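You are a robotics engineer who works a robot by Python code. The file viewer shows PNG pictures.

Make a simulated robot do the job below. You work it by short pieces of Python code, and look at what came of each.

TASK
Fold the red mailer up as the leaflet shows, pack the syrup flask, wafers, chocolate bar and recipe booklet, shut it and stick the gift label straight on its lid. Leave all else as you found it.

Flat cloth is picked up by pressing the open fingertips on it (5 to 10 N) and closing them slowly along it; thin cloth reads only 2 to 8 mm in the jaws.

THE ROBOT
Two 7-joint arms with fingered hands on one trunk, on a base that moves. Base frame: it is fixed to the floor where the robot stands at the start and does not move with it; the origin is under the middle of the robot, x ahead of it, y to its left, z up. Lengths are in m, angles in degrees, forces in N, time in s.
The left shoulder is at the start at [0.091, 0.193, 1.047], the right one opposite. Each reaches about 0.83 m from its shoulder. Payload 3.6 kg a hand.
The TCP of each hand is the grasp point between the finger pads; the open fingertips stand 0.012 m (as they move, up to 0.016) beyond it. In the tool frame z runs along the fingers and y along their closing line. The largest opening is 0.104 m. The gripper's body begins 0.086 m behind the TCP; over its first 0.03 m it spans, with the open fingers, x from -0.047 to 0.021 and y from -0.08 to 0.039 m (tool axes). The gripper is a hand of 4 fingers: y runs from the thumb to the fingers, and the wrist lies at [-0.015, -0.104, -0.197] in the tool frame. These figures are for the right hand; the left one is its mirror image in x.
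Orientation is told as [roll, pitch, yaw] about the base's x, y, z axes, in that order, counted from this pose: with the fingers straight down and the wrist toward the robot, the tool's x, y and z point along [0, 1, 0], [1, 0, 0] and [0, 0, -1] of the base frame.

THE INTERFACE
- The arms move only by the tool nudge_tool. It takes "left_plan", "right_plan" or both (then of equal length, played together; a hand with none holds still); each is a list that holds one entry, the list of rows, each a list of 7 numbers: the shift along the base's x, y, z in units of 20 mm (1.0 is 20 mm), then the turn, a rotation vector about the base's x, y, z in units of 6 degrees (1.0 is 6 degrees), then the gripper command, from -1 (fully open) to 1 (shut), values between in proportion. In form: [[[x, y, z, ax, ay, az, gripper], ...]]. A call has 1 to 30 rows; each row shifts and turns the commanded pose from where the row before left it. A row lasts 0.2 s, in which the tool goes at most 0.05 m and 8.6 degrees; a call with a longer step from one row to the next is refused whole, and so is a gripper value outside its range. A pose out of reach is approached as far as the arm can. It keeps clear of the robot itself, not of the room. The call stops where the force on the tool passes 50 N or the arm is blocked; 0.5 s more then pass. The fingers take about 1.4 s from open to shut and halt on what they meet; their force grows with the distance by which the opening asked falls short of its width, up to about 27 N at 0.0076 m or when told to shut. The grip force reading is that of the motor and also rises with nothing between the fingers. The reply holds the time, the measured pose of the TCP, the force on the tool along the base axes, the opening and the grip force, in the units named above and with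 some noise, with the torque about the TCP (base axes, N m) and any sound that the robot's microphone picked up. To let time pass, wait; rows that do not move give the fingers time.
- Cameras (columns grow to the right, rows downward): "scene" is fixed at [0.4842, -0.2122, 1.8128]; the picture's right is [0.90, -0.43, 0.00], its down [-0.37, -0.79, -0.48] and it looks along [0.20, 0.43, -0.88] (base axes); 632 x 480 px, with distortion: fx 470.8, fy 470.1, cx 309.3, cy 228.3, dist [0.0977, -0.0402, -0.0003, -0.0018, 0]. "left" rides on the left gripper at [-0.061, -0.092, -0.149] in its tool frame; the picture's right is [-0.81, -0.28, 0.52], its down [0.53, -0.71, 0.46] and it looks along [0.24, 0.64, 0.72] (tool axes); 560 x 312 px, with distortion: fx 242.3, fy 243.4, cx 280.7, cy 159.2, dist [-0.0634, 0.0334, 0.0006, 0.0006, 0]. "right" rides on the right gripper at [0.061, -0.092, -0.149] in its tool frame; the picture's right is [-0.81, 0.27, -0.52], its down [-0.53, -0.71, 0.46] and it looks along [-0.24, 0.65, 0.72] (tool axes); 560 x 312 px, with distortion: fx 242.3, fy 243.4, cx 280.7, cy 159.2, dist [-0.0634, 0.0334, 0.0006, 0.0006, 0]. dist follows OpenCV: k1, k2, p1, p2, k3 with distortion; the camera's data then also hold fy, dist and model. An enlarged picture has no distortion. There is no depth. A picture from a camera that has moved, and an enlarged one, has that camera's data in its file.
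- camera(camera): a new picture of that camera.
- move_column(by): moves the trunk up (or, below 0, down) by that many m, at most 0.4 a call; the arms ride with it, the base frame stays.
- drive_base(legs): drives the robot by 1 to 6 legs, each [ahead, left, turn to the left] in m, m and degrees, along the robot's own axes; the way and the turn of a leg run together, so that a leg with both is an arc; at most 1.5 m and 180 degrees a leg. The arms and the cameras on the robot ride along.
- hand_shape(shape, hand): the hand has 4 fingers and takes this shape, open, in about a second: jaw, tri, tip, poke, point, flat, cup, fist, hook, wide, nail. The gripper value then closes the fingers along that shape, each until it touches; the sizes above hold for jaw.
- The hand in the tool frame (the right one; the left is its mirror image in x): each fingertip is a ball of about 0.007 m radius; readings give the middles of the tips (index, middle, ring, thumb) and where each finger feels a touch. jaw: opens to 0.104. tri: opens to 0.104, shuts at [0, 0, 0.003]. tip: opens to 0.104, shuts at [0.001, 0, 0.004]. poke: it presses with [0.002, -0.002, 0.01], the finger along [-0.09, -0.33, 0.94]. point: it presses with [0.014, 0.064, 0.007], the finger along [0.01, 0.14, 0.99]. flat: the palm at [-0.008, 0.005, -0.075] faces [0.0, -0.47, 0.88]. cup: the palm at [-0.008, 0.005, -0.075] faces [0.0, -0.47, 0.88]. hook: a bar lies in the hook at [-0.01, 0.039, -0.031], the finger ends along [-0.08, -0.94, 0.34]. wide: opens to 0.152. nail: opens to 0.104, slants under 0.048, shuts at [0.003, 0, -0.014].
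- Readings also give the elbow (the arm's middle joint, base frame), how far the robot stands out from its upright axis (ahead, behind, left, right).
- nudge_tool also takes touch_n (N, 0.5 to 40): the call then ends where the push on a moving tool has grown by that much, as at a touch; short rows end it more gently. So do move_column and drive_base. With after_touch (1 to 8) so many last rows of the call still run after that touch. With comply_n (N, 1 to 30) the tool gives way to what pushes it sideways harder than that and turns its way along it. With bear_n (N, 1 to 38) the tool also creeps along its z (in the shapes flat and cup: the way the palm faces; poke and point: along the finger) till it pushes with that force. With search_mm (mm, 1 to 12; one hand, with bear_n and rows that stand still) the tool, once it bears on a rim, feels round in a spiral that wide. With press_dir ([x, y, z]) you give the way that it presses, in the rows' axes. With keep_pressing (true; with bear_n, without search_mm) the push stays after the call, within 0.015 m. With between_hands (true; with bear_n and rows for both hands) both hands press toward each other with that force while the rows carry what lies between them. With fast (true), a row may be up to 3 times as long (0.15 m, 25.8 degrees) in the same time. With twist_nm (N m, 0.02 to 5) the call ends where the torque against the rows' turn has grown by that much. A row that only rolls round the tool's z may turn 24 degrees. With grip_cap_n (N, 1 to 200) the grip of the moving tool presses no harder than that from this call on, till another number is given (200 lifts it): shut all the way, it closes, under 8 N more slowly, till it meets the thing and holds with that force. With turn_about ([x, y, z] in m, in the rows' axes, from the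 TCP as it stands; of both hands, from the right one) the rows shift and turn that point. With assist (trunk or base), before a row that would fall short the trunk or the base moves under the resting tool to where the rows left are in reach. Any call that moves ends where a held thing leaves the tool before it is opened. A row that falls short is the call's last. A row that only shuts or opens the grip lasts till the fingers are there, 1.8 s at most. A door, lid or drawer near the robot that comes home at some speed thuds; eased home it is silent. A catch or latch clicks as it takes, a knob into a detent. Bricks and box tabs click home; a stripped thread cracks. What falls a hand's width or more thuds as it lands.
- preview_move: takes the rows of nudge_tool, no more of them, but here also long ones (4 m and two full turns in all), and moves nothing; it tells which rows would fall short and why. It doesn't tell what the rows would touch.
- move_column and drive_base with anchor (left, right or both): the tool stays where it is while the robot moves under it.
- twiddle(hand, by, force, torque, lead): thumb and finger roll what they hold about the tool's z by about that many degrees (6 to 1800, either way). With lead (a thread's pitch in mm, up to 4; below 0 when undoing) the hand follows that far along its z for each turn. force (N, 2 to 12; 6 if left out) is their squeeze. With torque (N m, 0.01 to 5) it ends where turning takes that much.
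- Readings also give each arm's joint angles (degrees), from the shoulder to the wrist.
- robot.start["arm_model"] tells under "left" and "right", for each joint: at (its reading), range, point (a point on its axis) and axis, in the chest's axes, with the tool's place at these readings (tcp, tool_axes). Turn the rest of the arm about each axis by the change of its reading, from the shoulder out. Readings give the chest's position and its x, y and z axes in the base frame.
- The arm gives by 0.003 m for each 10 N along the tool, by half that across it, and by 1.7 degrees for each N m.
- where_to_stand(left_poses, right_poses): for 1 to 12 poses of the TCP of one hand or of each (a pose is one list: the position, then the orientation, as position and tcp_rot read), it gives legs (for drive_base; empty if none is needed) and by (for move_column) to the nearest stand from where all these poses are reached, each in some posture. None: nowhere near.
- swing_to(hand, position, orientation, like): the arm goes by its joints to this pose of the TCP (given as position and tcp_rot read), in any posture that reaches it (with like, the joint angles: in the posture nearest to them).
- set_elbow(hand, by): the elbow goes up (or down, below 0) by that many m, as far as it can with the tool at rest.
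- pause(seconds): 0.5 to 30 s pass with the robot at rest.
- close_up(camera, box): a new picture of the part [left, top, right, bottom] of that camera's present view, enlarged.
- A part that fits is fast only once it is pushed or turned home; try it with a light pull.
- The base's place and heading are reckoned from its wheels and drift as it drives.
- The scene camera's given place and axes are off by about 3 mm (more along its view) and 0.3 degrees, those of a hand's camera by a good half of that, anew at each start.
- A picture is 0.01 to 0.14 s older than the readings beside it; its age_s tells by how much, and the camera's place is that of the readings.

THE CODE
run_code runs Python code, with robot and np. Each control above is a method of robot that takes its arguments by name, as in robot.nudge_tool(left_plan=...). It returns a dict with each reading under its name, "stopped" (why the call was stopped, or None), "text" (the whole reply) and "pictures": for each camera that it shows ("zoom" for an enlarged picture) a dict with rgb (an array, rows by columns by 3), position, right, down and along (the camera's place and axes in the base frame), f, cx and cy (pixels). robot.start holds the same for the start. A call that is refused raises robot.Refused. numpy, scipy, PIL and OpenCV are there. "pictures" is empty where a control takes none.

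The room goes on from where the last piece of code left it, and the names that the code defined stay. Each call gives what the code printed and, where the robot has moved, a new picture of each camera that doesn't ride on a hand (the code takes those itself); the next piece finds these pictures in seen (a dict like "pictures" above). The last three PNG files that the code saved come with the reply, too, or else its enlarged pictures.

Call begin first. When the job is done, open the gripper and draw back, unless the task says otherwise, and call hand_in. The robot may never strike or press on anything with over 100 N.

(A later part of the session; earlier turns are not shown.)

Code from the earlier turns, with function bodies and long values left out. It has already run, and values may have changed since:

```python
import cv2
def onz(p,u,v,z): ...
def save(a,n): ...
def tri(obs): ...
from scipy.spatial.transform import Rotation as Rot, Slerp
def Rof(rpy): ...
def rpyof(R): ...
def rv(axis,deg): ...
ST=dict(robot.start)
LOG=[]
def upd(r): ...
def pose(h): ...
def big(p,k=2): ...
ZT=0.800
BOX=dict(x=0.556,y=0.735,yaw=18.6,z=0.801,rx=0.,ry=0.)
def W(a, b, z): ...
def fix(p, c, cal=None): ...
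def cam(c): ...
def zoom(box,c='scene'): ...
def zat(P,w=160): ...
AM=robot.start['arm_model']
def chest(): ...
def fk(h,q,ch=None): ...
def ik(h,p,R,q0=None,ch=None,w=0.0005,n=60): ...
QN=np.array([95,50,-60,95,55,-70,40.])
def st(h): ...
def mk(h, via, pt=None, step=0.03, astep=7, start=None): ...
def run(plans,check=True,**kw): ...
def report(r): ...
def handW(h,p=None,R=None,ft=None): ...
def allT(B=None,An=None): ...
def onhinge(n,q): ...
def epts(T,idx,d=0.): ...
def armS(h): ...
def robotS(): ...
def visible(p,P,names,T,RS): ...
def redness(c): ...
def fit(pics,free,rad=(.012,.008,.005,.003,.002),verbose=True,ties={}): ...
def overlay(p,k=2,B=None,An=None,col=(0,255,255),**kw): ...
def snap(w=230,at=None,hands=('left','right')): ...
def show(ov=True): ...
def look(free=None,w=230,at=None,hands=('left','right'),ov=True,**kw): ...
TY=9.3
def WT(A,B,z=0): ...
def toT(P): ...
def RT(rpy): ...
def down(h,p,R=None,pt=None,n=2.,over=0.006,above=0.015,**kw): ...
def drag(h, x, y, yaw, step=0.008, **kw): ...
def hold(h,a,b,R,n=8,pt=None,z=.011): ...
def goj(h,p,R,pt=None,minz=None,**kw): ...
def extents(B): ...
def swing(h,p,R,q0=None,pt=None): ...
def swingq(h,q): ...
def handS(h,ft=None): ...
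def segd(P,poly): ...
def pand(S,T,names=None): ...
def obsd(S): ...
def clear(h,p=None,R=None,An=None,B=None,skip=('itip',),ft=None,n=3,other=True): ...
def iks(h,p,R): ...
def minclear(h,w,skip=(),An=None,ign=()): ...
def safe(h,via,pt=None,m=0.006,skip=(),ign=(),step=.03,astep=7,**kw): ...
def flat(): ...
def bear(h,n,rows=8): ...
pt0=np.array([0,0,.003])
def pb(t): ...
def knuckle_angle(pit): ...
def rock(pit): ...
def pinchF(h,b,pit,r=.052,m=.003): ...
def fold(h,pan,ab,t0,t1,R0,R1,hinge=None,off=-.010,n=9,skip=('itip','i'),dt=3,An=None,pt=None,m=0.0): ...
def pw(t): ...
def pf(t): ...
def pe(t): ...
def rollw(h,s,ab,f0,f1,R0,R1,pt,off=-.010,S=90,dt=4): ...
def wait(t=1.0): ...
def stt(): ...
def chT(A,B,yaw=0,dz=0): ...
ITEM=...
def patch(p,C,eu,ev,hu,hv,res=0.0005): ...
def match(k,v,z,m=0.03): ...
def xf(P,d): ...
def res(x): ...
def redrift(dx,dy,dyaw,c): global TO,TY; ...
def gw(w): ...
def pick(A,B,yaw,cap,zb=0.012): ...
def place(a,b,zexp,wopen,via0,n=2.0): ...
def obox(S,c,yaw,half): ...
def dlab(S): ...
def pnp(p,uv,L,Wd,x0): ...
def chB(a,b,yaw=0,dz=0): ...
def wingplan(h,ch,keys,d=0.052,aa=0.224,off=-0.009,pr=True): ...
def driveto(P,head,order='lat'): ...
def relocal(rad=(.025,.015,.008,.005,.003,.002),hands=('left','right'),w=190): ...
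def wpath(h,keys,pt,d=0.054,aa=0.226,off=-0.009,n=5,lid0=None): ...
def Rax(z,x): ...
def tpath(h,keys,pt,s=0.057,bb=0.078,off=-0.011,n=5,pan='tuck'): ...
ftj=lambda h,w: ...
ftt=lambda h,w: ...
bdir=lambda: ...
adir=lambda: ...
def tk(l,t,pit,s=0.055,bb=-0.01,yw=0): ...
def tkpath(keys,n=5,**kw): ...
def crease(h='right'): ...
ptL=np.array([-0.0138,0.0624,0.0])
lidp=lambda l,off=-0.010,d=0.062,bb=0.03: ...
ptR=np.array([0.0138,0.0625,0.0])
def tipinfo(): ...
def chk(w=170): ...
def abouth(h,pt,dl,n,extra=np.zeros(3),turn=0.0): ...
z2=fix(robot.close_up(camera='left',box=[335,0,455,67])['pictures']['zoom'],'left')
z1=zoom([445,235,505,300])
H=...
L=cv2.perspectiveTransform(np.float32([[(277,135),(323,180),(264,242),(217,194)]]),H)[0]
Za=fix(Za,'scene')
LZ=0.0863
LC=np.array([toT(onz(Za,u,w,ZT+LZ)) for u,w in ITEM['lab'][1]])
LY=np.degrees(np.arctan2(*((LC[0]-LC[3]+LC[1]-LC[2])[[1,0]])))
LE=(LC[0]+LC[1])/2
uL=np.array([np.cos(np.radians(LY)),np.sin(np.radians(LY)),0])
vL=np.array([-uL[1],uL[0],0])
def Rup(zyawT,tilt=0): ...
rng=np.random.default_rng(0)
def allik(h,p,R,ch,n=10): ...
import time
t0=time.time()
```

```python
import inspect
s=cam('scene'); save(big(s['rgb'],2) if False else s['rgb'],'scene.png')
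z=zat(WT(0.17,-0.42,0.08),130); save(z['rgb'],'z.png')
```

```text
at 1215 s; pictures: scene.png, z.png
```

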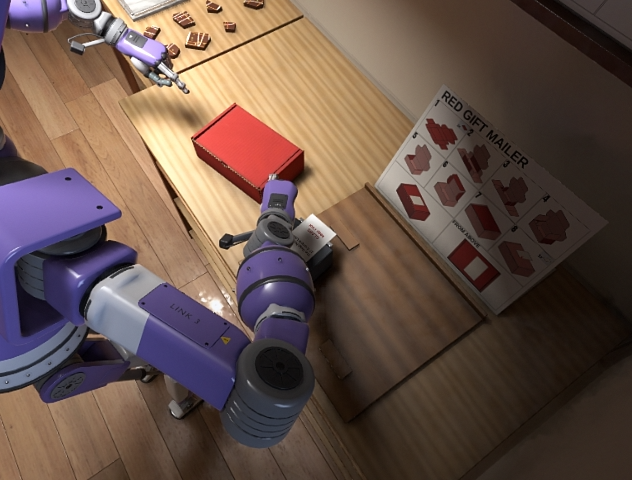

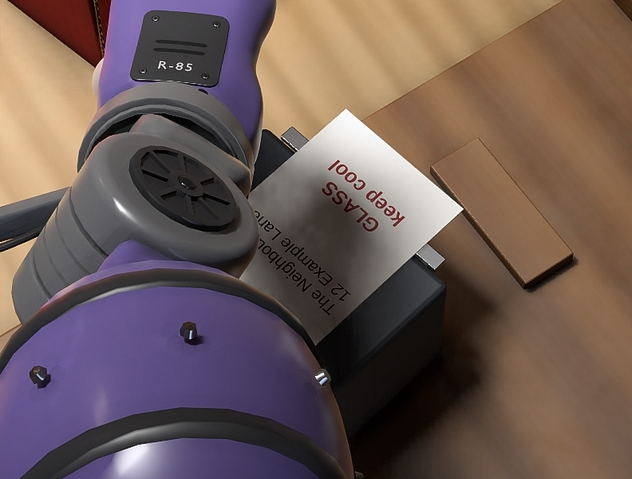

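```python
print(LE,uL,vL,LZ,ZT,TY)
def labP(i,v,dz=0):
    p=np.array(LE)[:2]-i*np.array(uL)[:2]+v*np.array(vL)[:2]; return WT(p[0],p[1],LZ+dz)
for h,sg in (('left',1),('right',-1)):
  for al in (0,20,35,45):
    R=Rup(LY+180+sg*al); p=labP(0.009,0.0+sg*0.012)
    poses=[list(map(float,np.r_[p+d,rpyof(R)])) for d in (np.zeros(3), -0.04*R[:,2], WT(uL[0]*0.04,uL[1]*0.04,0.03)-WT(0,0,0))]
    r=robot.where_to_stand(**{h+'_poses':poses})
    print(h,al,r['text'][:300].replace('\n',' | '))
```

```text
[ 0.2261 -0.4082  0.0863] [0.9802 0.198  0.    ] [-0.198   0.9802  0.    ] 0.0863 0.8 10.022305792065874
solution.py:74: UserWarning: Gimbal lock detected. Setting third angle to zero since it is not possible to uniquely determine all angles.
left 0 legs: [[0.0, -0.075, 0.0], [0.0, 0.0, -60.0]] | by: -0.3
left 20 legs: [[0.0, -0.075, 0.0], [0.0, 0.0, -60.0]] | by: -0.2
left 35 legs: [[0.0, 0.0, -60.0]] | by: -0.2
left 45 legs: [[0.0, -0.075, 0.0], [0.0, 0.0, -30.0]] | by: -0.2
right 0 legs: [[0.0, -0.075, 0.0], [0.0, 0.0, 30.0]] | by: -0.3
right 20 legs: [[0.0, -0.075, 0.0], [0.0, 0.0, 30.0]] | by: -0.3
right 35 legs: [[0.0, -0.075, 0.0], [0.0, 0.0, 30.0]] | by: -0.3
right 45 legs: [[0.0, -0.075, 0.0], [0.0, 0.0, 15.0]] | by: -0.3
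at 1215 s; pictures: scene
```

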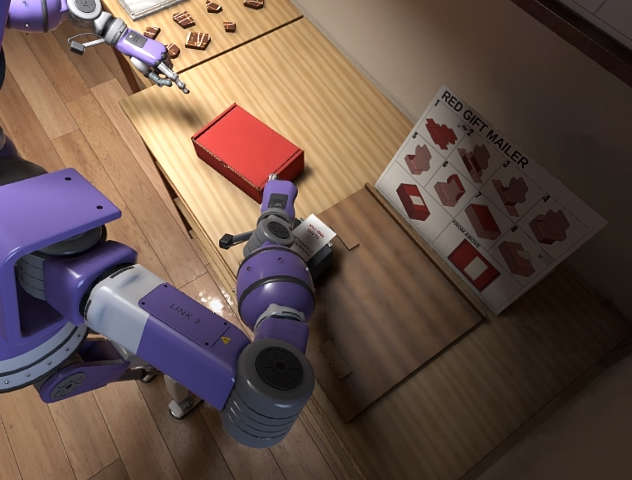

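```python
print(type(LOG),len(LOG),type(LOG[0]))
seenv={}
for r in LOG:
    if isinstance(r,dict) and 'chest position' in r and 'robot x, y, heading' in r:
        rp=np.array(r['robot x, y, heading']);c=rv([0,0,1],-rp[2])@(np.array(r['chest position'])-[rp[0],rp[1],0])
        ax=np.array(r['chest axes'])
        seenv[round(c[2],2)]=(c.round(3),round(np.degrees(np.arcsin(-ax[0][2])),1),r.get('trunk travel left (down, up)'),r.get('stands out'))
for k in sorted(seenv): print(k,seenv[k])
print(robot.start['text'][:2500])
```

```text
<class 'list'> 620 <class 'dict'>
1.15 (array([0.058, 0.001, 1.149]), np.float64(30.3), [-0.371, 0.165], [0.577, 0.267, 0.299, 0.578])
1.2 (array([0.049, 0.001, 1.197]), np.float64(26.5), [-0.421, 0.116], [0.464, 0.26, 0.571, 0.56])
1.26 (array([ 0.02 , -0.001,  1.264]), np.float64(18.4), [-0.483, 0.053], [0.516, 0.26, 0.541, 0.567])
1.27 (array([ 0.019, -0.001,  1.266]), np.float64(18.3), [-0.483, 0.053], [0.575, 0.26, 0.439, 0.475])
time: 0.0
left_position: [0.4757, 0.2161, 1.0047]
left_tcp_rot: [0.0, 0.0, 0.0]
left_wrist_force: [0.4, -0.1, -0.3]
left_torque: [0.0, -0.01, 0.02]
left_grip_width: 0.1035
left_gripper_force: 0.1
left_shape: jaw
left_fingertips: [[-0.0066, 0.0584, 0.0021], [0.0116, 0.0592, 0.0044], [0.0279, 0.0602, -0.0001], [-0.0003, -0.0588, 0.0021]]
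left_joint angles: [106.5, 51.5, -31.0, 126.7, 68.8, -115.2, 53.2]
left_elbow: [0.2937, 0.4266, 1.004]
right_position: [0.5427, -0.1588, 1.0938]
right_tcp_rot: [0.0, 0.1, 0.0]
right_wrist_force: [0.0, -0.3, 0.1]
right_torque: [-0.01, 0.01, -0.02]
right_grip_width: 0.1033
right_gripper_force: 0.1
right_shape: jaw
right_fingertips: [[0.0066, 0.0581, 0.0035], [-0.0113, 0.0597, 0.0037], [-0.0283, 0.0593, -0.0001], [-0.0002, -0.059, 0.0017]]
right_joint angles: [132.5, 38.2, -51.1, 101.5, -110.5, 112.1, -128.8]
right_elbow: [0.3446, -0.3677, 1.0989]
trunk travel left (down, up): [-0.275, 0.261]
robot x, y, heading: [-0.0003, -0.0019, -0.2]
stands out: [0.619, 0.288, 0.505, 0.446]
chest position: [0.0749, -0.0001, 1.0586]
chest axes: [[0.8142, 0.0, -0.5806], [0.0, 1.0, 0.0], [0.5806, 0.0, 0.8142]]
at 1215 s; pictures: none, as the robot has not moved
```

```python
import warnings; warnings.filterwarnings('ignore')
CH={0:(0.02,1.264,18.4),-0.115:(0.058,1.149,30.3),-0.205:(0.075,1.0586,35.5)}
def chS(A,B,yaw,dz):
    f,z,bow=CH[dz];Rz=rv([0,0,1],TY+yaw);P=WT(A,B,0);P[2]=0
    return P+Rz@np.array([f,0,z]), Rz@rv([0,1,0],bow)
print(chest(), chS(-0.285,-0.24,14.3,0))
import time;t0=time.time()
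for al in (25,35):
  R=Rup(LY+180+al); p=labP(0.009,0.012)+WT(uL[0]*0.04,uL[1]*0.04,0.0)-WT(0,0,0)
  for dz in (-0.115,-0.205):
    for A,B,yw in ((-0.2,-0.35,0),(-0.2,-0.5,0),(-0.23,-0.35,-20),(-0.23,-0.45,-20),(-0.27,-0.3,-45)):
        print(al,dz,A,B,yw,allik('left',p,R,chS(A,B,yw,dz),n=6)[:2])
print(time.time()-t0)
```

```text
(array([0.2216, 0.3262, 1.2637]), array([[ 0.8653, -0.4103,  0.2878],
       [ 0.3894,  0.9119,  0.1295],
       [-0.3156,  0.    ,  0.9489]])) (array([0.2214, 0.3306, 1.264 ]), array([[ 0.8647, -0.4119,  0.2876],
       [ 0.3908,  0.9112,  0.13  ],
       [-0.3156,  0.    ,  0.9489]]))
25 -0.115 -0.2 -0.35 0 [(22, [104, 16, -89, 55, 130, -93, 73], [0.17, -0.1, 0.25]), (19, [101, 16, -82, 55, 124, -96, 75], [0.17, -0.1, 0.24])]
25 -0.115 -0.2 -0.5 0 [(15, [107, 33, -95, 59, 133, -100, 61], [0.14, -0.16, 0.27]), (12, [102, 33, -85, 59, 127, -103, 63], [0.14, -0.16, 0.26])]
25 -0.115 -0.23 -0.35 -20 [(23, [95, 45, -75, 71, 127, -92, 77], [0.18, -0.08, 0.24]), (22, [93, 45, -71, 71, 124, -93, 79], [0.18, -0.08, 0.24])]
25 -0.115 -0.23 -0.45 -20 [(16, [89, 56, -68, 72, 125, -99, 70], [0.15, -0.13, 0.25]), (15, [88, 56, -67, 72, 124, -100, 71], [0.15, -0.13, 0.24])]
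25 -0.115 -0.27 -0.3 -45 [(34, [106, 74, -100, 76, -35, 81, -113], [0.2, -0.09, 0.31]), (28, [75, 72, -58, 76, 133, -87, 74], [0.19, -0.08, 0.27])]
25 -0.205 -0.2 -0.35 0 [(17, [112, 21, -76, 70, -52, 98, -92], [0.19, -0.07, 0.18]), (16, [109, 21, -72, 70, 125, -99, 90], [0.18, -0.07, 0.17])]
25 -0.205 -0.2 -0.5 0 [(11, [118, 40, -88, 73, 136, -104, 74], [0.15, -0.13, 0.22]), (10, [115, 40, -83, 73, 133, -105, 76], [0.15, -0.13, 0.2])]
25 -0.205 -0.23 -0.35 -20 [(30, [129, 51, -105, 83, -33, 85, -102], [0.2, -0.06, 0.25]), (23, [111, 52, -78, 83, 134, -92, 87], [0.2, -0.06, 0.2])]
25 -0.205 -0.23 -0.45 -20 [(21, [130, 63, -107, 83, -36, 94, -109], [0.17, -0.11, 0.25]), (18, [119, 64, -91, 83, 139, -97, 75], [0.16, -0.1, 0.23])]
25 -0.205 -0.27 -0.3 -45 [(28, [128, 82, -104, 86, -36, 87, -101], [0.2, -0.06, 0.24]), (24, [88, 81, -56, 86, 137, -91, 84], [0.19, -0.06, 0.21])]
35 -0.115 -0.2 -0.35 0 [(28, [97, 23, -78, 68, 122, -87, 85], [0.15, -0.06, 0.23]), (25, [94, 22, -72, 68, 118, -90, 87], [0.15, -0.06, 0.22])]
35 -0.115 -0.2 -0.5 0 [(18, [97, 40, -77, 68, 125, -97, 73], [0.11, -0.13, 0.24]), (16, [94, 39, -72, 68, 122, -99, 75], [0.11, -0.13, 0.23])]
35 -0.115 -0.23 -0.35 -20 [(39, [104, 52, -93, 80, -42, 76, -101], [0.18, -0.05, 0.28]), (34, [94, 52, -76, 80, 129, -81, 84], [0.17, -0.05, 0.25])]
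35 -0.115 -0.23 -0.45 -20 [(25, [84, 62, -65, 80, 128, -90, 77], [0.13, -0.1, 0.25]), (21, [77, 60, -54, 80, 123, -94, 79], [0.13, -0.1, 0.23])]
35 -0.115 -0.27 -0.3 -45 [(33, [53, 75, -35, 85, 131, -79, 82], [0.17, -0.05, 0.26]), (32, [53, 75, -35, 85, 132, -79, 82], [0.17, -0.05, 0.26])]
35 -0.205 -0.2 -0.35 0 [(26, [108, 28, -73, 80, 126, -89, 98], [0.17, -0.04, 0.17]), (21, [103, 26, -64, 80, 120, -94, 101], [0.17, -0.05, 0.15])]
35 -0.205 -0.2 -0.5 0 [(18, [114, 46, -82, 80, 135, -97, 83], [0.12, -0.1, 0.2]), (14, [107, 45, -70, 80, 129, -101, 86], [0.12, -0.11, 0.18])]
35 -0.205 -0.23 -0.35 -20 [(27, [114, 59, -84, 91, 137, -81, 92], [0.18, -0.03, 0.21]), (24, [94, 54, -54, 91, 125, -91, 101], [0.17, -0.04, 0.16])]
35 -0.205 -0.23 -0.45 -20 [(25, [112, 70, -83, 90, -42, 90, -97], [0.14, -0.08, 0.22]), (23, [121, 71, -94, 90, 141, -88, 81], [0.14, -0.08, 0.23])]
35 -0.205 -0.27 -0.3 -45 [(27, [40, 77, -2, 94, 130, -88, 96], [0.17, -0.04, 0.18]), (25, [54, 86, -24, 94, 139, -81, 89], [0.18, -0.03, 0.22])]
2.9446096420288086
at 1215 s; pictures: none, as the robot has not moved
```

```python
print(ST['left_fingertips'],ST['right_fingertips']); print(BOX, toT([BOX['x'],BOX['y'],0]))
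B0=dict(BOX)
def WB(B,a,b,z): return np.array([B['x'],B['y'],ZT])+rv([0,0,1],B['yaw'])@np.array([a,b,z])
def turnpath(dyaw,n,gap=0.0,z=0.060,fl=0.5,fr=0.4,RL0=None,RR0=None):
    out={'left':[],'right':[]};Bs=[]
    for t in np.linspace(0,1,n+1):
        B=dict(B0);B['yaw']=B0['yaw']+dyaw*t;Bs.append(B)
        RL=rv([0,0,1],dyaw*t*fl)@RL0;RR=rv([0,0,1],dyaw*t*fr)@RR0
        out['left'].append((WB(B,-0.0763-0.0075-gap,0.085,z)-RL@ptL,RL,None))
        out['right'].append((WB(B,0.0763+0.0075+gap,-0.085,z)-RR@ptR,RR,None))
    return out,Bs
RL0=RT([0,-5,-40]);RR0=RT([0,5,75])
w,Bs=turnpath(-75,5,RL0=RL0,RR0=RR0)
ql=qr=None
for i,B in enumerate(Bs):
    pl,Rl,_=w['left'][i];pr,Rr,_=w['right'][i]
    ql,el,_,_=ik('left',pl,Rl,ql);qr,er,_,_=ik('right',pr,Rr,qr)
    print(i,clear('left',pl,Rl,B=B,other=handW('right',pr,Rr)),'|',clear('right',pr,Rr,B=B,other=False),ql.round(),round(el*1e3),qr.round(),round(er*1e3))
```

```text
[[-0.0144, 0.0631, 0.0002], [0.0095, -0.0065, -0.058], [0.0242, -0.0093, -0.0626], [-0.0183, 0.031, -0.0269]] [[0.0136, 0.0625, 0.0], [-0.0102, -0.0067, -0.057], [-0.0249, -0.0106, -0.0628], [0.0182, 0.0314, -0.0271]]
{'x': np.float64(0.6584897849719331), 'y': np.float64(0.5327376523187671), 'yaw': np.float64(24.924162147687408), 'z': 0.801, 'rx': 0, 'ry': 0} [ 0.1999 -0.1121 -0.8   ]
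0 F/i:3 lid/i:8 tuck/i:8 | lid/i:2 B/i:2 TR/ttip:2 [ 78.  65. -97. 115.  56. -24.   8.] 0 [ 89.  34. -92.  66. 101. -44. -39.] 0
1 F/i:4 lid/i:9 tuck/i:9 | TR/ttip:1 IR/ttip:1 lid/i:2 [ 78.  63. -92. 104.  91. -27. -32.] 0 [ 85.  42. -87.  79.  87. -44. -23.] 0
2 F/i:4 lid/i:10 tuck/i:10 | TR/ttip:1 IR/ttip:1 B/ttip:2 [ 71.  57. -78.  91. 105. -40. -55.] 0 [ 80.  49. -84.  91.  75. -43.  -7.] 0
3 F/i:5 lid/i:10 tuck/i:10 | TR/ttip:1 IR/ttip:2 SR/ttip:2 [ 69.  47. -66.  75. 106. -56. -69.] 0 [ 75.  54. -81. 103.  62. -45.  10.] 0
4 F/i:5 lid/i:11 tuck/i:11 | SR/ttip:2 B/i:3 lid/i:3 [ 72.  35. -59.  54. 104. -69. -83.] 0 [ 69.  57. -78. 113.  49. -49.  26.] 0
5 F/i:6 lid/i:11 tuck/i:11 | lid/i:3 B/i:3 SR/ttip:5 [  84.   14.  -54.   11.   99.  -81. -107.] 2 [ 64.  57. -76. 121.  37. -56.  40.] 0
at 1215 s; pictures: none, as the robot has not moved
```

```python
RL0=RT([0,-12,-25]);RR0=RT([0,14,80])
w,Bs=turnpath(-75,5,RL0=RL0,RR0=RR0,fl=0.15,fr=0.3,z=0.064)
ql=qr=None
for i,B in enumerate(Bs):
    pl,Rl,_=w['left'][i];pr,Rr,_=w['right'][i]
    ql,el,_,_=ik('left',pl,Rl,ql);qr,er,_,_=ik('right',pr,Rr,qr)
    print(i,clear('left',pl,Rl,B=B,other=handW('right',pr,Rr)),'|',clear('right',pr,Rr,B=B,other=False,n=4),ql.round(),round(el*1e3),qr.round(),round(er*1e3))
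```

```text
0 F/i:8 tuck/i:13 lid/i:13 | lid/i:6 B/i:6 WR/ttip:10 TR/ttip:10 [ 102.   59. -136.  123.  160.   30.  -81.] 0 [ 93.  28. -93.  58.  99. -56. -41.] 0
1 F/i:9 lid/i:14 tuck/i:14 | lid/i:6 B/i:6 TR/ttip:10 IR/ttip:10 [ 107.   58. -139.  116.  154.   21.  -74.] 0 [ 88.  36. -86.  72.  88. -56. -29.] 0
2 F/i:10 lid/i:15 tuck/i:15 | B/i:6 lid/i:6 TR/ttip:10 IR/ttip:10 [ 109.   57. -140.  109.  145.   14.  -63.] 0 [ 84.  43. -83.  84.  81. -57. -18.] 0
3 F/i:11 tuck/i:16 lid/i:16 | lid/i:6 B/i:6 TR/ttip:11 IR/ttip:11 [ 106.   55. -134.  101.  128.    6.  -47.] 0 [ 81.  48. -81.  95.  73. -57.  -6.] 0
4 F/i:11 lid/i:16 tuck/i:16 | B/i:6 lid/i:6 SR/ttip:13 TR/ttip:13 [  84.   57. -100.   92.   98.  -13.  -29.] 0 [ 77.  52. -79. 105.  65. -58.   6.] 0
5 F/i:10 lid/i:16 tuck/i:16 | lid/i:5 B/i:5 SR/ttip:15 TR/ttip:16 [ 74.  51. -82.  83. 101. -24. -39.] 0 [ 74.  53. -78. 114.  58. -61.  19.] 0
at 1215 s; pictures: none, as the robot has not moved
```

```python
pl=WB(B0,-0.0763-0.0075-0.008,0.085,0.064);pr=WB(B0,0.0763+0.0075+0.008,-0.085,0.064)
safe('left',[(pl+[0,0,0.07],RL0),(pl,RL0)],pt=ptL,m=0.004)
safe('right',[(pr+[0,0,0.07],RR0),(pr,RR0)],pt=ptR,m=0.004)
look(at=W(0,0,0.07))
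```

```text
at 1219 s; pictures: scene, a.png, b.png
```

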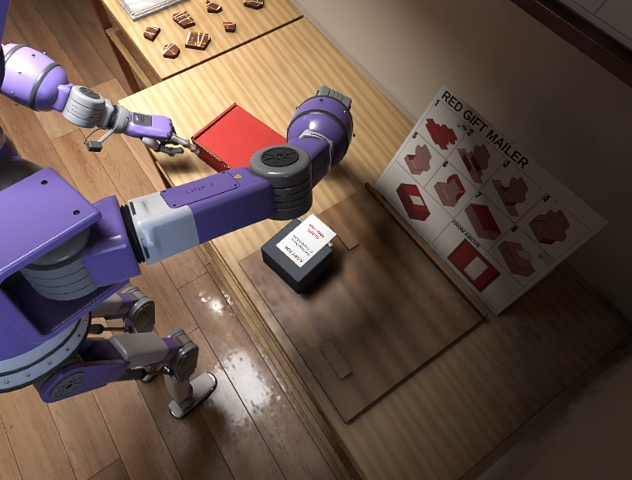

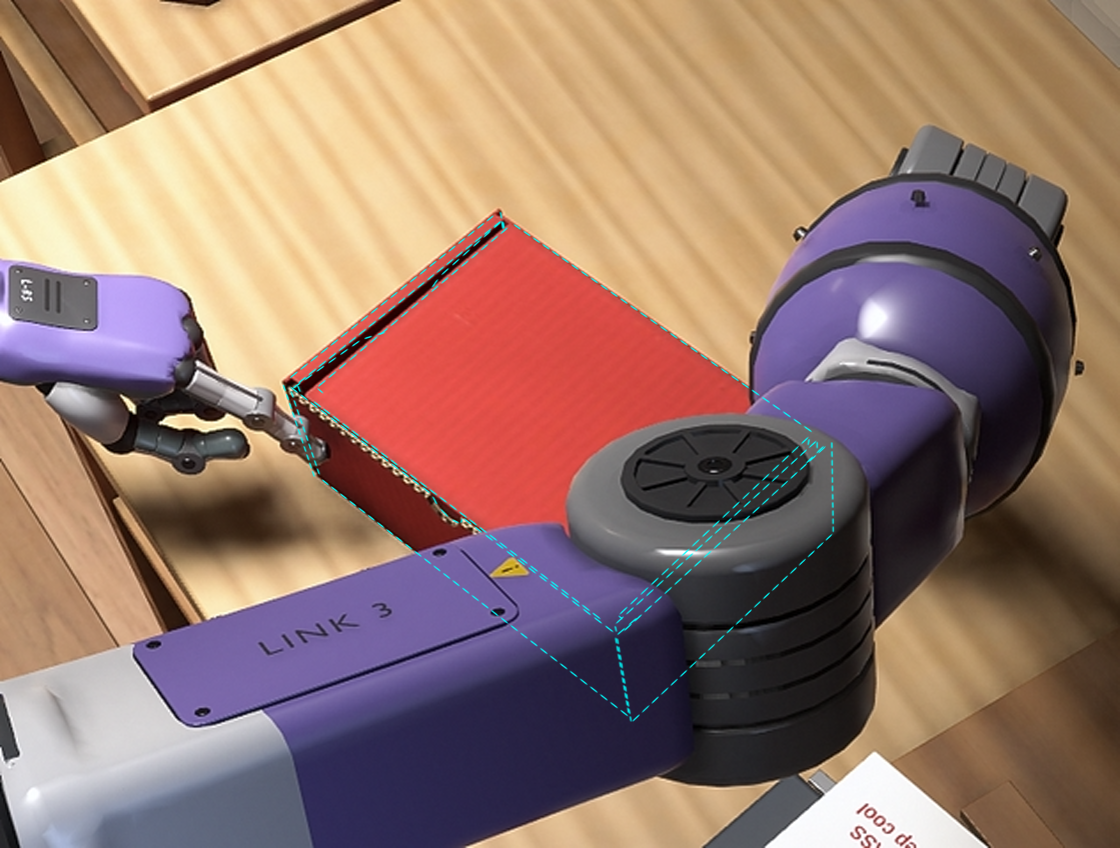

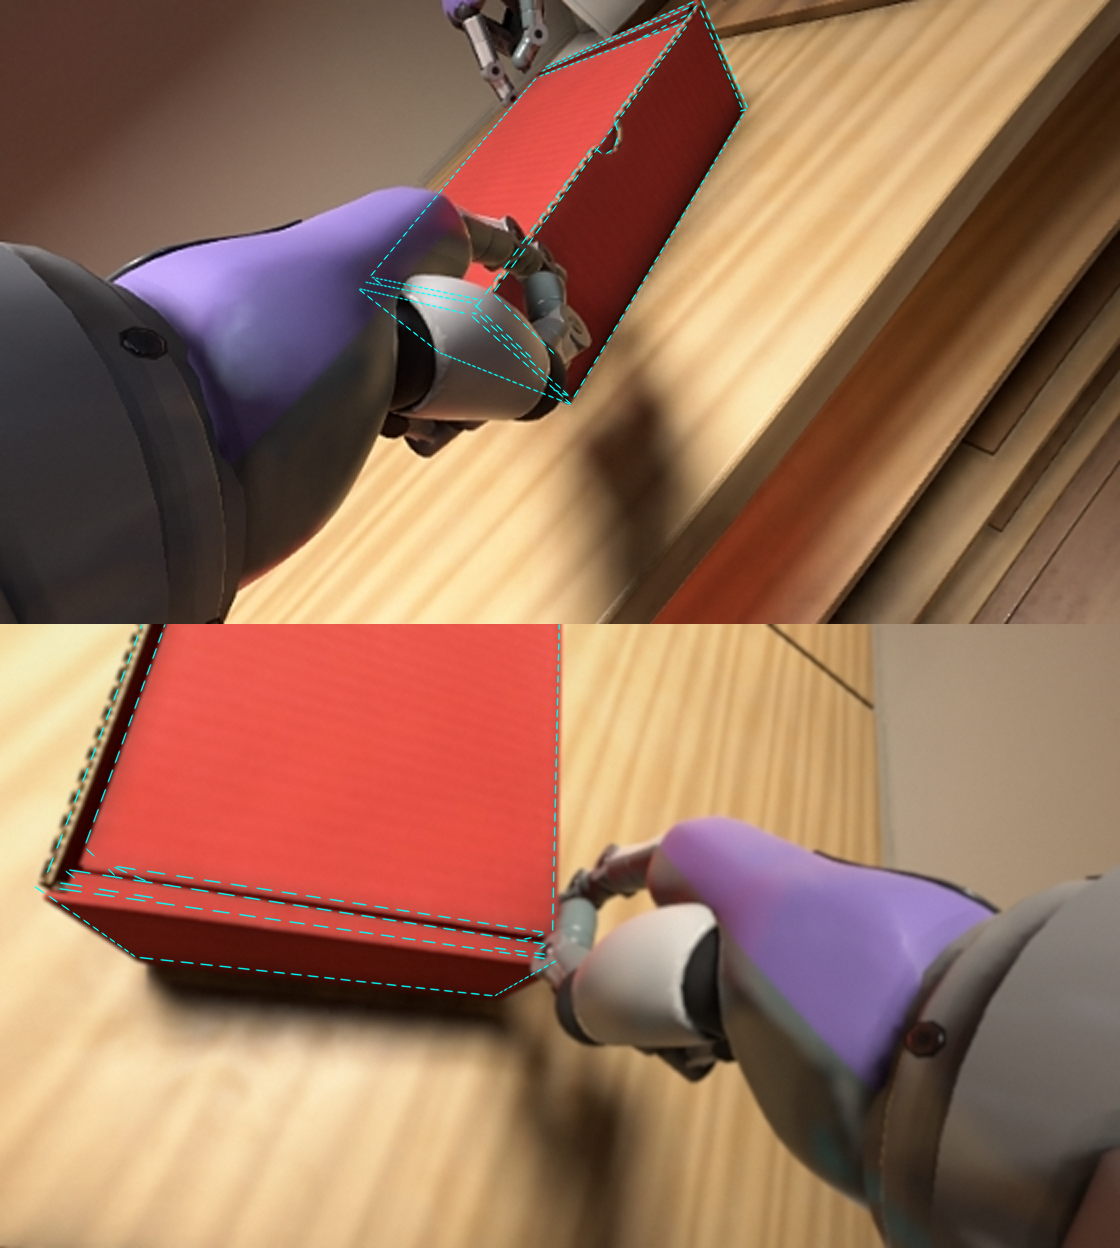

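```python
w,Bs=turnpath(-75,45,RL0=RL0,RR0=RR0,fl=0.15,fr=0.3,z=0.064,gap=0.0005)
r=run({h:w[h][:25] for h in w},touch_n=6)
st('left');st('right')
BOX.update(Bs[24]); look(['x','y','yaw'],at=W(0,0,0.07),rad=(.012,.008,.005,.003)); print(Bs[24],BOX)
```

```text
L tip [-0.0088  0.1187  0.0677] rB [  0. -12. -46.] F_B [-1.14  0.64  0.1 ] q [  94.   61. -118.  103.   26.   -6.   48.] touch [[-0.0098, 0.0695, 0.0048], None, None, None]
R tip [ 0.0101 -0.1219  0.0644] rB [-0. 14. 53.] F_B [ 0.56 -0.92 -0.2 ] q [ 110.   42. -123.   91.   94.  -35.   -8.] touch [[0.0204, 0.0592, -0.014], None, None, None]
fit {'x': 661.4, 'y': 535.0, 'yaw': -16.5} med 0.7
{'x': np.float64(0.6584897849719331), 'y': np.float64(0.5327376523187671), 'yaw': np.float64(-15.075837852312592), 'z': 0.801, 'rx': 0, 'ry': 0} {'x': np.float64(0.6614194486254752), 'y': np.float64(0.535001470088491), 'yaw': np.float64(-16.464256370912896), 'z': 0.801, 'rx': 0, 'ry': 0}
at 1225 s; pictures: scene, a.png, b.png
```

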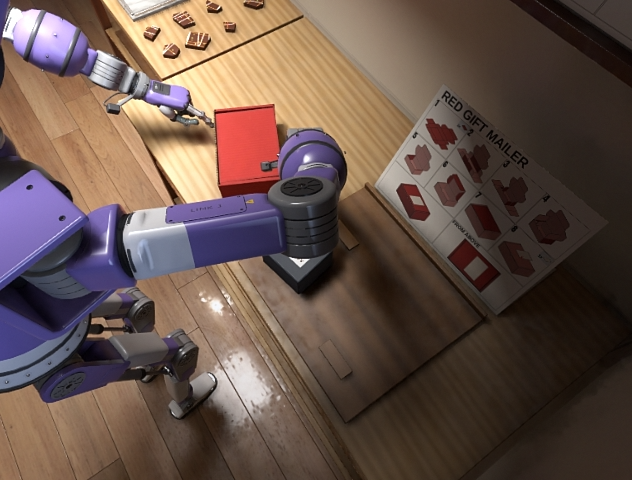

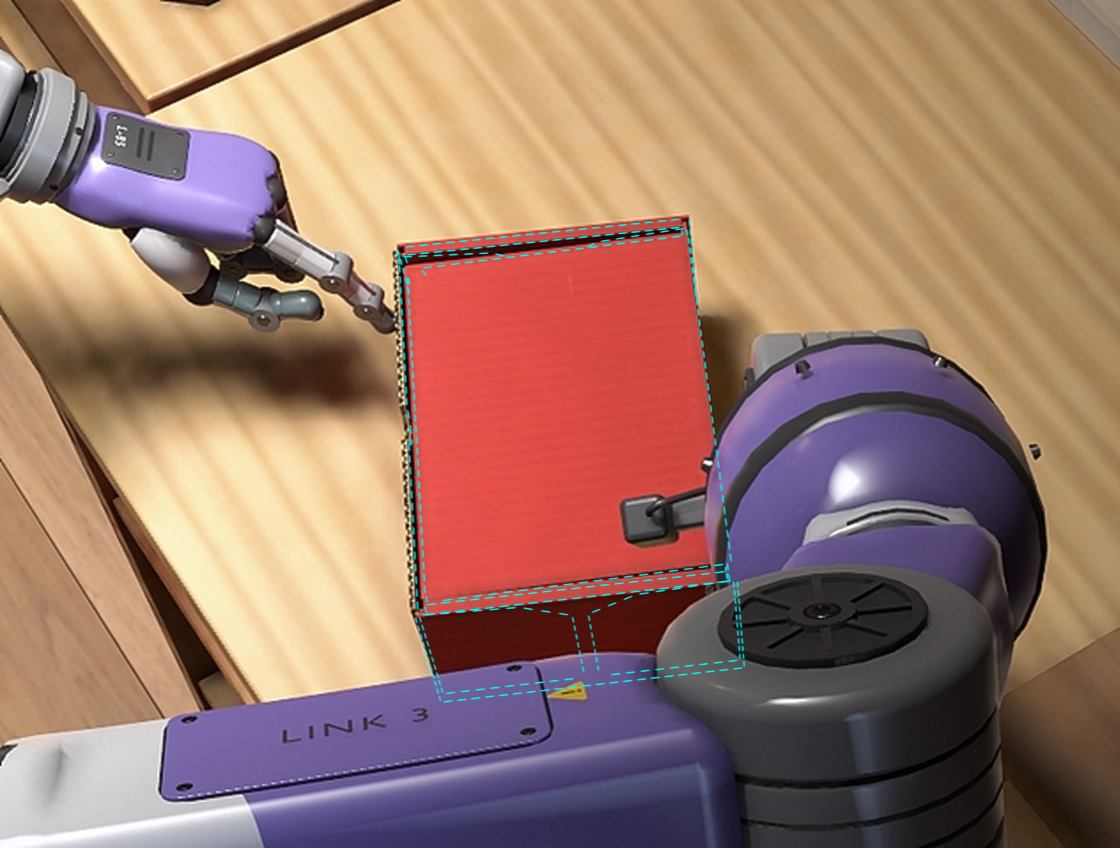

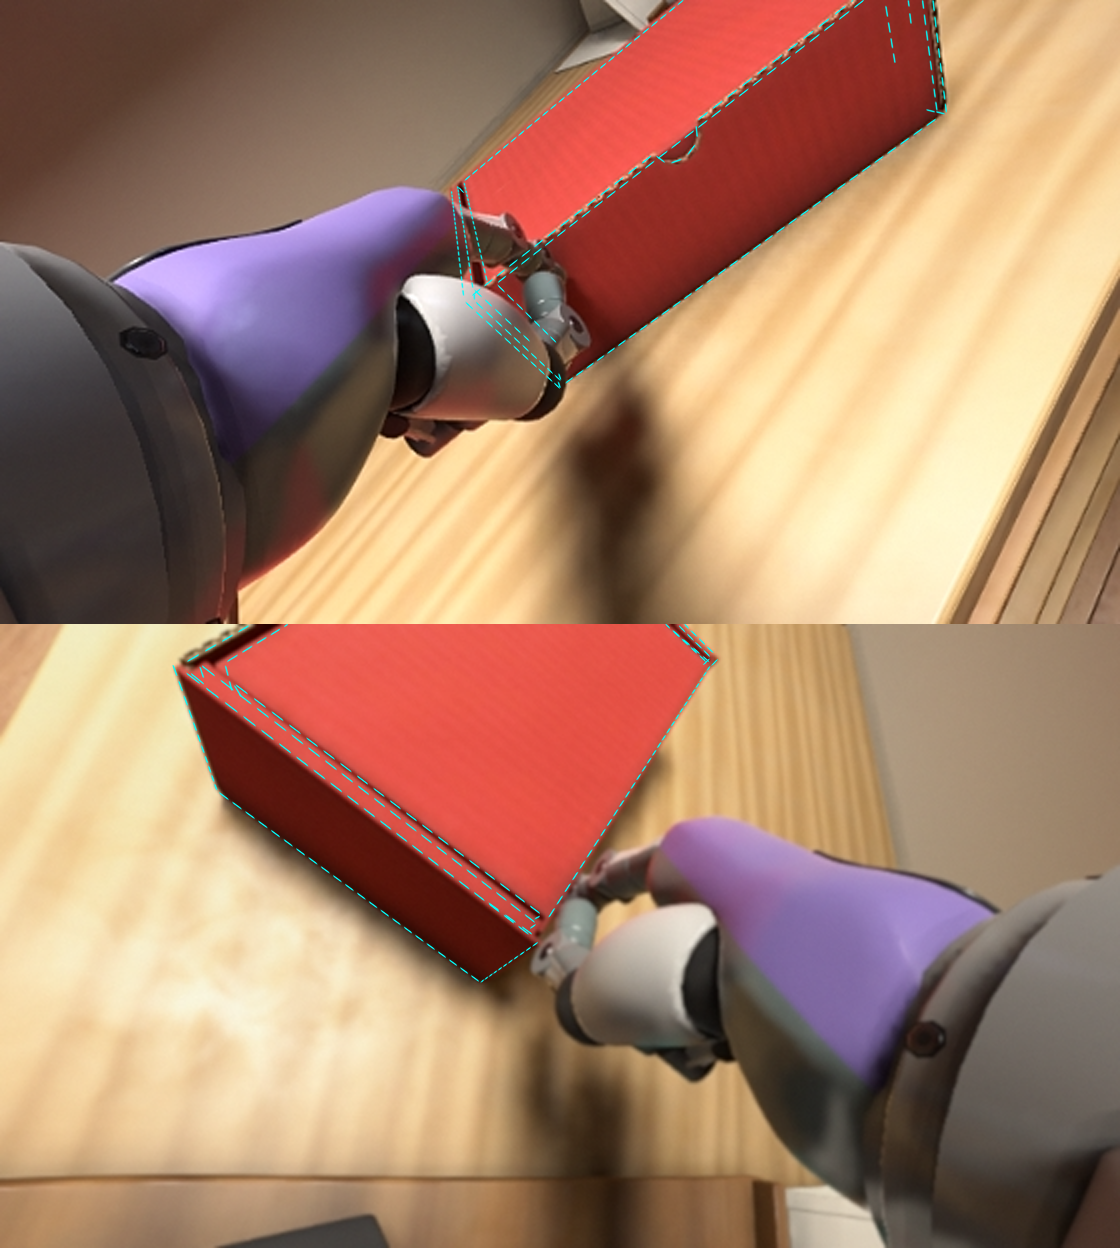

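```python
r=run({h:w[h][25:] for h in w},touch_n=6)
BOX.update(Bs[-1]); BOX['yaw']-=1.4; BOX['x']+=.003;BOX['y']+=.002
pl,Rl=pose('left');pr,Rr=pose('right')
a=adir()
run({'left':mk('left',[(pl-0.008*a,None),(pl-0.015*a+[0,0,0.07],None)],step=0.02)})
run({'right':mk('right',[(pr+0.008*a,None),(pr+0.015*a+[0,0,0.07],None)],step=0.02)})
look(['x','y','yaw'],at=W(0,0,0.07),rad=(.012,.008,.005,.003)); print(BOX,toT([BOX['x'],BOX['y'],0]),BOX['yaw']-TY)
```

```text
fit {'x': 663.3, 'y': 535.6, 'yaw': -51.9} med 0.61
{'x': np.float64(0.6632903623832763), 'y': np.float64(0.5355915577747438), 'yaw': np.float64(-51.89250515097986), 'z': 0.801, 'rx': 0, 'ry': 0} [ 0.2052 -0.1101 -0.8   ] -61.91481094304573
at 1233 s; pictures: scene, a.png, b.png
```

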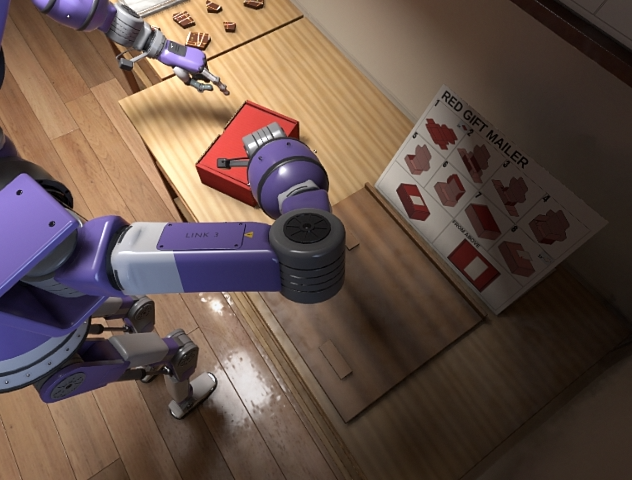

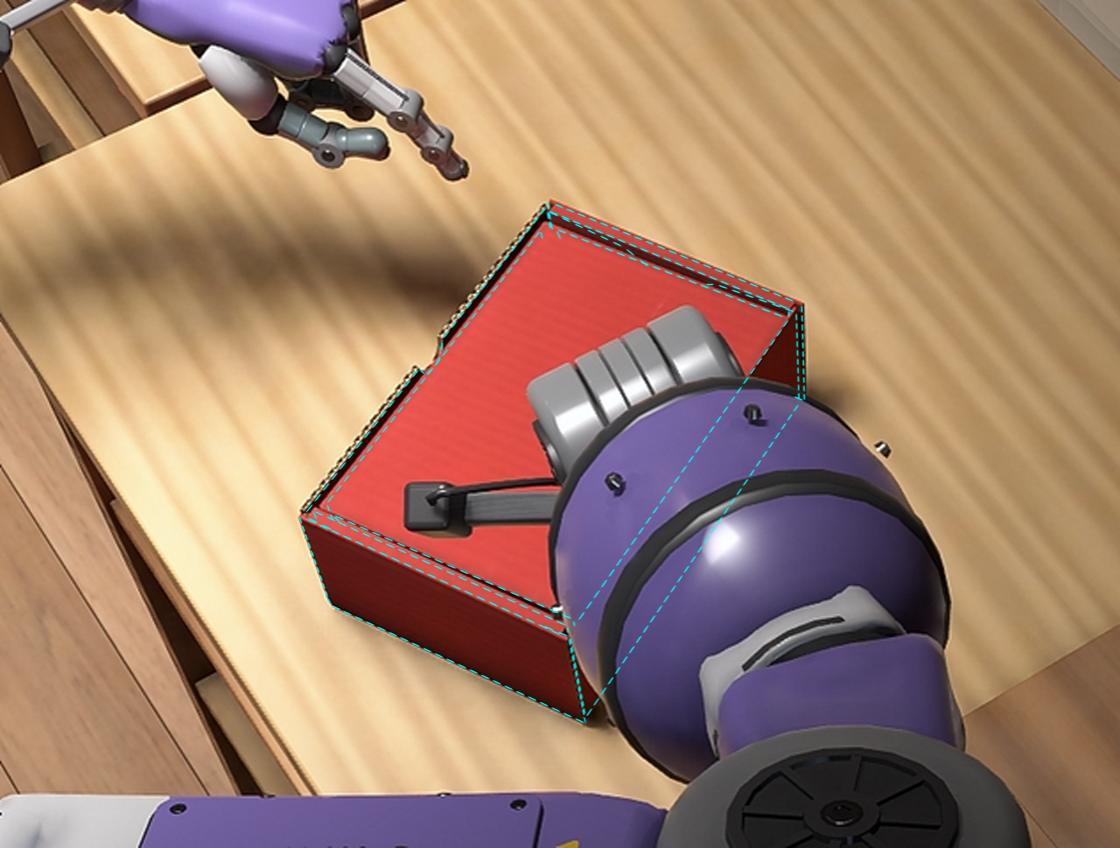

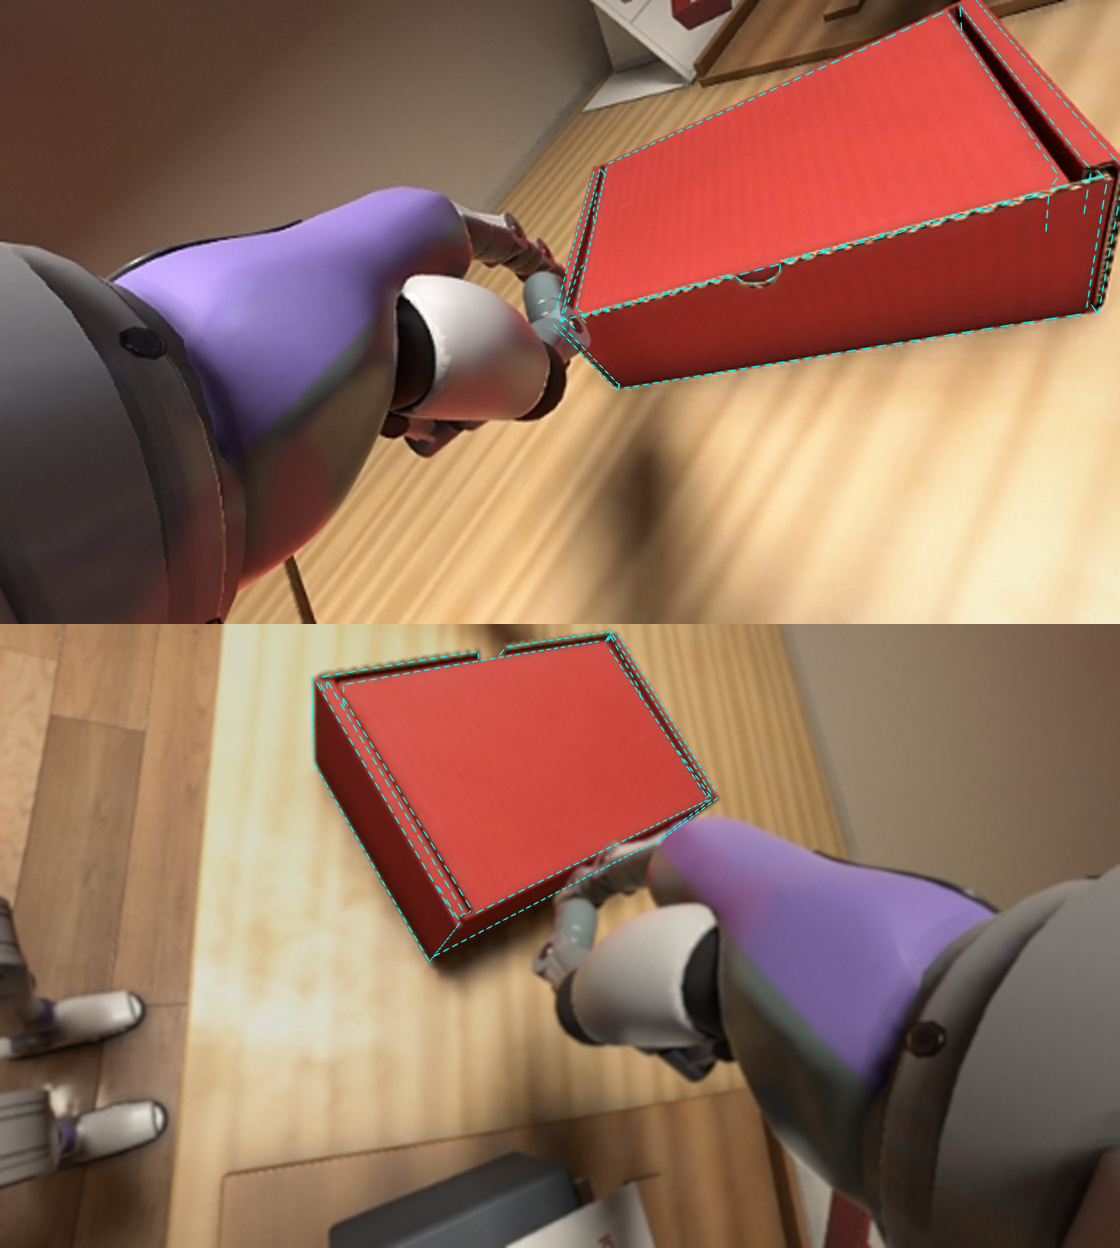

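```python
AL=30
Rp=Rup(LY+180+AL); UL=WT(uL[0],uL[1],0)-WT(0,0,0); VL=WT(vL[0],vL[1],0)-WT(0,0,0)
pp=labP(0.008,0.010)
def pathik(h,via,ch,q0):
    out=[];q=q0
    for p,R in via:
        q,e,a,pts=ik(h,p,R,q,ch);rg=np.array(AM[h]['range'])
        out.append((q.round().astype(int).tolist(),round(e*1e3),int(np.minimum(q-rg[:,0],rg[:,1]-q).min()),toT(pts[3]).round(2).tolist()))
    return out
via=[(pp+0.035*UL+[0,0,0.08],Rp),(pp+0.035*UL,Rp),(pp,Rp),(pp+0.05*UL+[0,0,0.02],Rp),(pp+0.03*UL+[0,0,0.08],Rp)]
via+=[(pp+0.03*UL+[0,0,0.08]+0.15*t*VL,Rup(LY+180+AL+105*t)) for t in (0.25,.5,.75,1)]
for S in ((-0.26,-0.33,-25),(-0.28,-0.28,-30),(-0.24,-0.33,-20)):
    print(S)
    for o in pathik('left',via,chS(*S,-0.115),np.array([94,52,-76,80,129,-81,84.])): print('  ',o)
def rel(x,y,z):
    rp=np.array(ST['robot x, y, heading']);return np.array([rp[0],rp[1],0])+rv([0,0,1],rp[2])@np.array([x,y,0])+[0,0,ZT+z]
def Rrel(rpy): return rv([0,0,1],ST['robot x, y, heading'][2])@Rof(rpy)
print(iks('left',rel(0.45,0.2,0.3),Rrel([0,-35,-20])),iks('right',rel(0.40,-0.28,0.3),Rrel([0,-35,20])))
```

```text
(-0.26, -0.33, -25)
   ([98, 52, -66, 76, 128, -93, 90], 0, 21, [0.17, -0.06, 0.27])
   ([88, 48, -64, 70, 123, -91, 82], 0, 24, [0.16, -0.08, 0.23])
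   ([83, 51, -60, 81, 121, -87, 88], 0, 28, [0.15, -0.06, 0.22])
   ([91, 47, -63, 67, 123, -94, 82], 0, 20, [0.17, -0.08, 0.24])
   ([95, 52, -63, 78, 127, -94, 92], 0, 21, [0.17, -0.06, 0.26])
   ([76, 73, -50, 104, 127, -67, 109], 0, 36, [0.1, 0.04, 0.28])
   ([69, 96, -55, 126, 129, -33, 122], 0, 18, [0.03, 0.09, 0.35])
   ([33, 120, -40, 143, 132, 12, 135], 10, 1, [0.02, 0.06, 0.48])
   ([24, 133, -39, 143, 155, 47, 134], 145, 1, [0.03, 0.01, 0.53])
(-0.28, -0.28, -30)
   ([97, 51, -64, 71, 127, -93, 91], 0, 22, [0.17, -0.06, 0.27])
   ([88, 47, -61, 65, 122, -91, 83], 0, 24, [0.16, -0.07, 0.23])
   ([83, 49, -57, 77, 120, -86, 89], 0, 28, [0.15, -0.05, 0.22])
   ([91, 46, -61, 61, 122, -94, 83], 0, 20, [0.17, -0.08, 0.24])
   ([95, 50, -60, 73, 125, -93, 93], 0, 21, [0.17, -0.06, 0.26])
   ([75, 72, -48, 102, 125, -66, 112], 0, 39, [0.11, 0.05, 0.27])
   ([63, 94, -48, 125, 121, -30, 132], 0, 18, [0.05, 0.11, 0.35])
   ([169, 121, -146, 143, 66, -52, 171], 29, 1, [-0.05, 0.13, 0.21])
   ([169, 146, -144, 143, 46, -83, 171], 175, 1, [-0.15, 0.09, 0.14])
(-0.24, -0.33, -20)
   ([99, 47, -67, 78, 127, -92, 92], 0, 22, [0.18, -0.05, 0.26])
   ([90, 43, -66, 72, 122, -90, 84], 0, 25, [0.17, -0.07, 0.23])
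   ([86, 46, -64, 83, 120, -86, 90], 0, 29, [0.16, -0.05, 0.22])
   ([93, 42, -66, 69, 122, -93, 84], 0, 22, [0.17, -0.07, 0.23])
   ([97, 47, -65, 80, 126, -92, 94], 0, 22, [0.17, -0.05, 0.26])
   ([81, 67, -53, 106, 124, -68, 113], 0, 38, [0.11, 0.05, 0.26])
   ([70, 88, -54, 128, 117, -36, 132], 0, 16, [0.04, 0.11, 0.32])
   ([169, 113, -146, 143, 69, -45, 171], 27, 1, [-0.05, 0.12, 0.24])
   ([169, 146, -146, 143, 49, -79, 171], 177, 1, [-0.18, 0.05, 0.14])
([99, 87, -94, 142, 8, -36, 79], 0) ([110, 108, -106, 142, 25, -17, 57], 0)
at 1233 s; pictures: none, as the robot has not moved
```

```python
p,R=pose('right'); safe('right',[(p+[0,0,0.08],R),(rel(0.46,-0.28,0.32),Rrel([0,-35,20]))],m=0.01)
p,R=pose('left'); safe('left',[(p+[0,0,0.08],R),(rel(0.50,0.22,0.34),Rrel([0,-35,-20]))],m=0.01)
driveto(WT(-0.28,-0.28,0),TY-30)
r=upd(robot.move_column(by=-0.115,touch_n=10));report(r)
print(toT(pose('left')[0]),toT(pose('right')[0]),ST['chest position'],ST['trunk travel left (down, up)'])
```

```text
> left hand out of reach, approached as far as the arm can: row 6 (row 6: joint 3, 7 at its end (1 is at the shoulder); short by 0.025 m and 7.0 degrees)
Traceback (most recent call last):
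  File "code205", line 3, in <module>
    p,R=pose('left'); safe('left',[(p+[0,0,0.08],R),(rel(0.50,0.22,0.34),Rrel([0,-35,-20]))],m=0.01)
                      ~~~~^^^^^^^^^^^^^^^^^^^^^^^^^^^^^^^^^^^^^^^^^^^^^^^^^^^^^^^^^^^^^^^^^^^^^^^^^^
  File "code38", line 13, in safe
    return run({h:mk(h,via,pt,step,astep)},**kw)
  File "code17", line 18, in run
    if 'out of reach' in r['text']: raise Short('fell short')
                                    ^^^^^^^^^^^^^^^^^^^^^^^^^
Short: fell short
at 1238 s; pictures: scene
```

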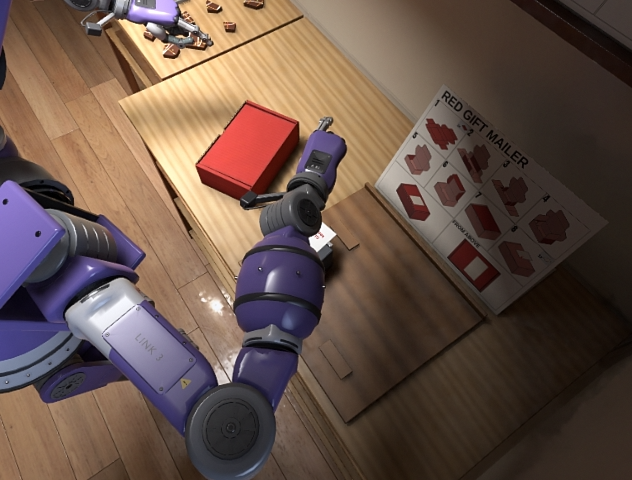

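```python
print(np.round(ST['left_joint angles']),toT(pose('left')[0]),toT(pose('right')[0]))
S=(-0.28,-0.28,-30)
P5=pp+0.03*UL+[0,0,0.08+0.17]+0.0375*VL;R5=Rup(LY+180+AL+26)
d=rv([0,0,1],-(TY+S[2]))@(P5-WT(S[0],S[1],0));print(d)
Pn=rel(*d);Rn=rv([0,0,1],ST['robot x, y, heading'][2]-(TY+S[2]))@R5
q,e,a_,pts=ik('left',Pn,Rn,np.array([76,73,-50,104,127,-67,109.]));print(q.round(),e,toT(Pn),toT(pts[3]),toT(pts[5]))
q0=np.array(ST['left_joint angles'])
for t in np.linspace(0,1,8):
    p_,R_,pts,_=fk('left',q0+(q-q0)*t);print(toT(p_).round(2),toT(pts[3]).round(2),toT(pts[5]).round(2),clear('left',p_,R_))
```

```text
[ 144.   60. -148.  110.  -77.    4.  174.] [0.1714 0.0763 0.246 ] [ 0.2287 -0.4001  0.3205]
[0.4875 0.1922 0.3363]
[ 74.  65. -47.  94. 123. -75. 118.] 1.5700924586837752e-16 [0.139  0.0634 0.3363] [-0.2327  0.2501  0.3893] [0.052  0.2412 0.4407]
[0.17 0.08 0.25] [-0.21  0.24  0.54] [0.03 0.16 0.4 ] F/ttip:208 SL/m:212 TL/m:213
[0.23 0.04 0.31] [-0.2   0.24  0.51] [0.05 0.15 0.4 ] SL/r:251 TL/r:252 F/r:253
[0.27 0.07 0.36] [-0.19  0.25  0.49] [0.06 0.14 0.41] SL/r:289 TL/r:290 F/r:291
[0.29 0.12 0.36] [-0.19  0.25  0.47] [0.07 0.15 0.42] SL/r:300 TL/r:302 F/r:302
[0.28 0.16 0.33] [-0.2   0.25  0.44] [0.08 0.16 0.42] SL/r:280 F/r:282 TL/r:282
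[0.24 0.15 0.29] [-0.21  0.25  0.42] [0.08 0.18 0.43] SL/r:244 F/r:246 TL/r:247
[0.19 0.11 0.28] [-0.22  0.25  0.41] [0.07 0.21 0.44] SL/i:224 F/i:226 TL/i:227
[0.14 0.06 0.34] [-0.23  0.25  0.39] [0.05 0.24 0.44] F/i:231 lid/i:237 tuck/i:237
at 1238 s; pictures: none, as the robot has not moved
```

```python
swingq('left',q)
print(ST['left_tcp_rot'],np.degrees(Rot.from_matrix(pose('left')[1]@Rn.T).magnitude()))
driveto(WT(-0.28,-0.28,0),TY-30)
```

```text
[ 76.  66. -49.  94. 124. -74. 118.] [0.139  0.0634 0.3364]
[55.6, 89.7, 177.4] 0.3108083078323988
[[0.0, -0.037, 0.0], [0.0, 0.0, -44.278]]
robot T [-0.28 -0.28] -31.0 [ 0.24  -0.368  0.338] [-0.024 -0.758  0.32 ]
at 1245 s; pictures: scene
```

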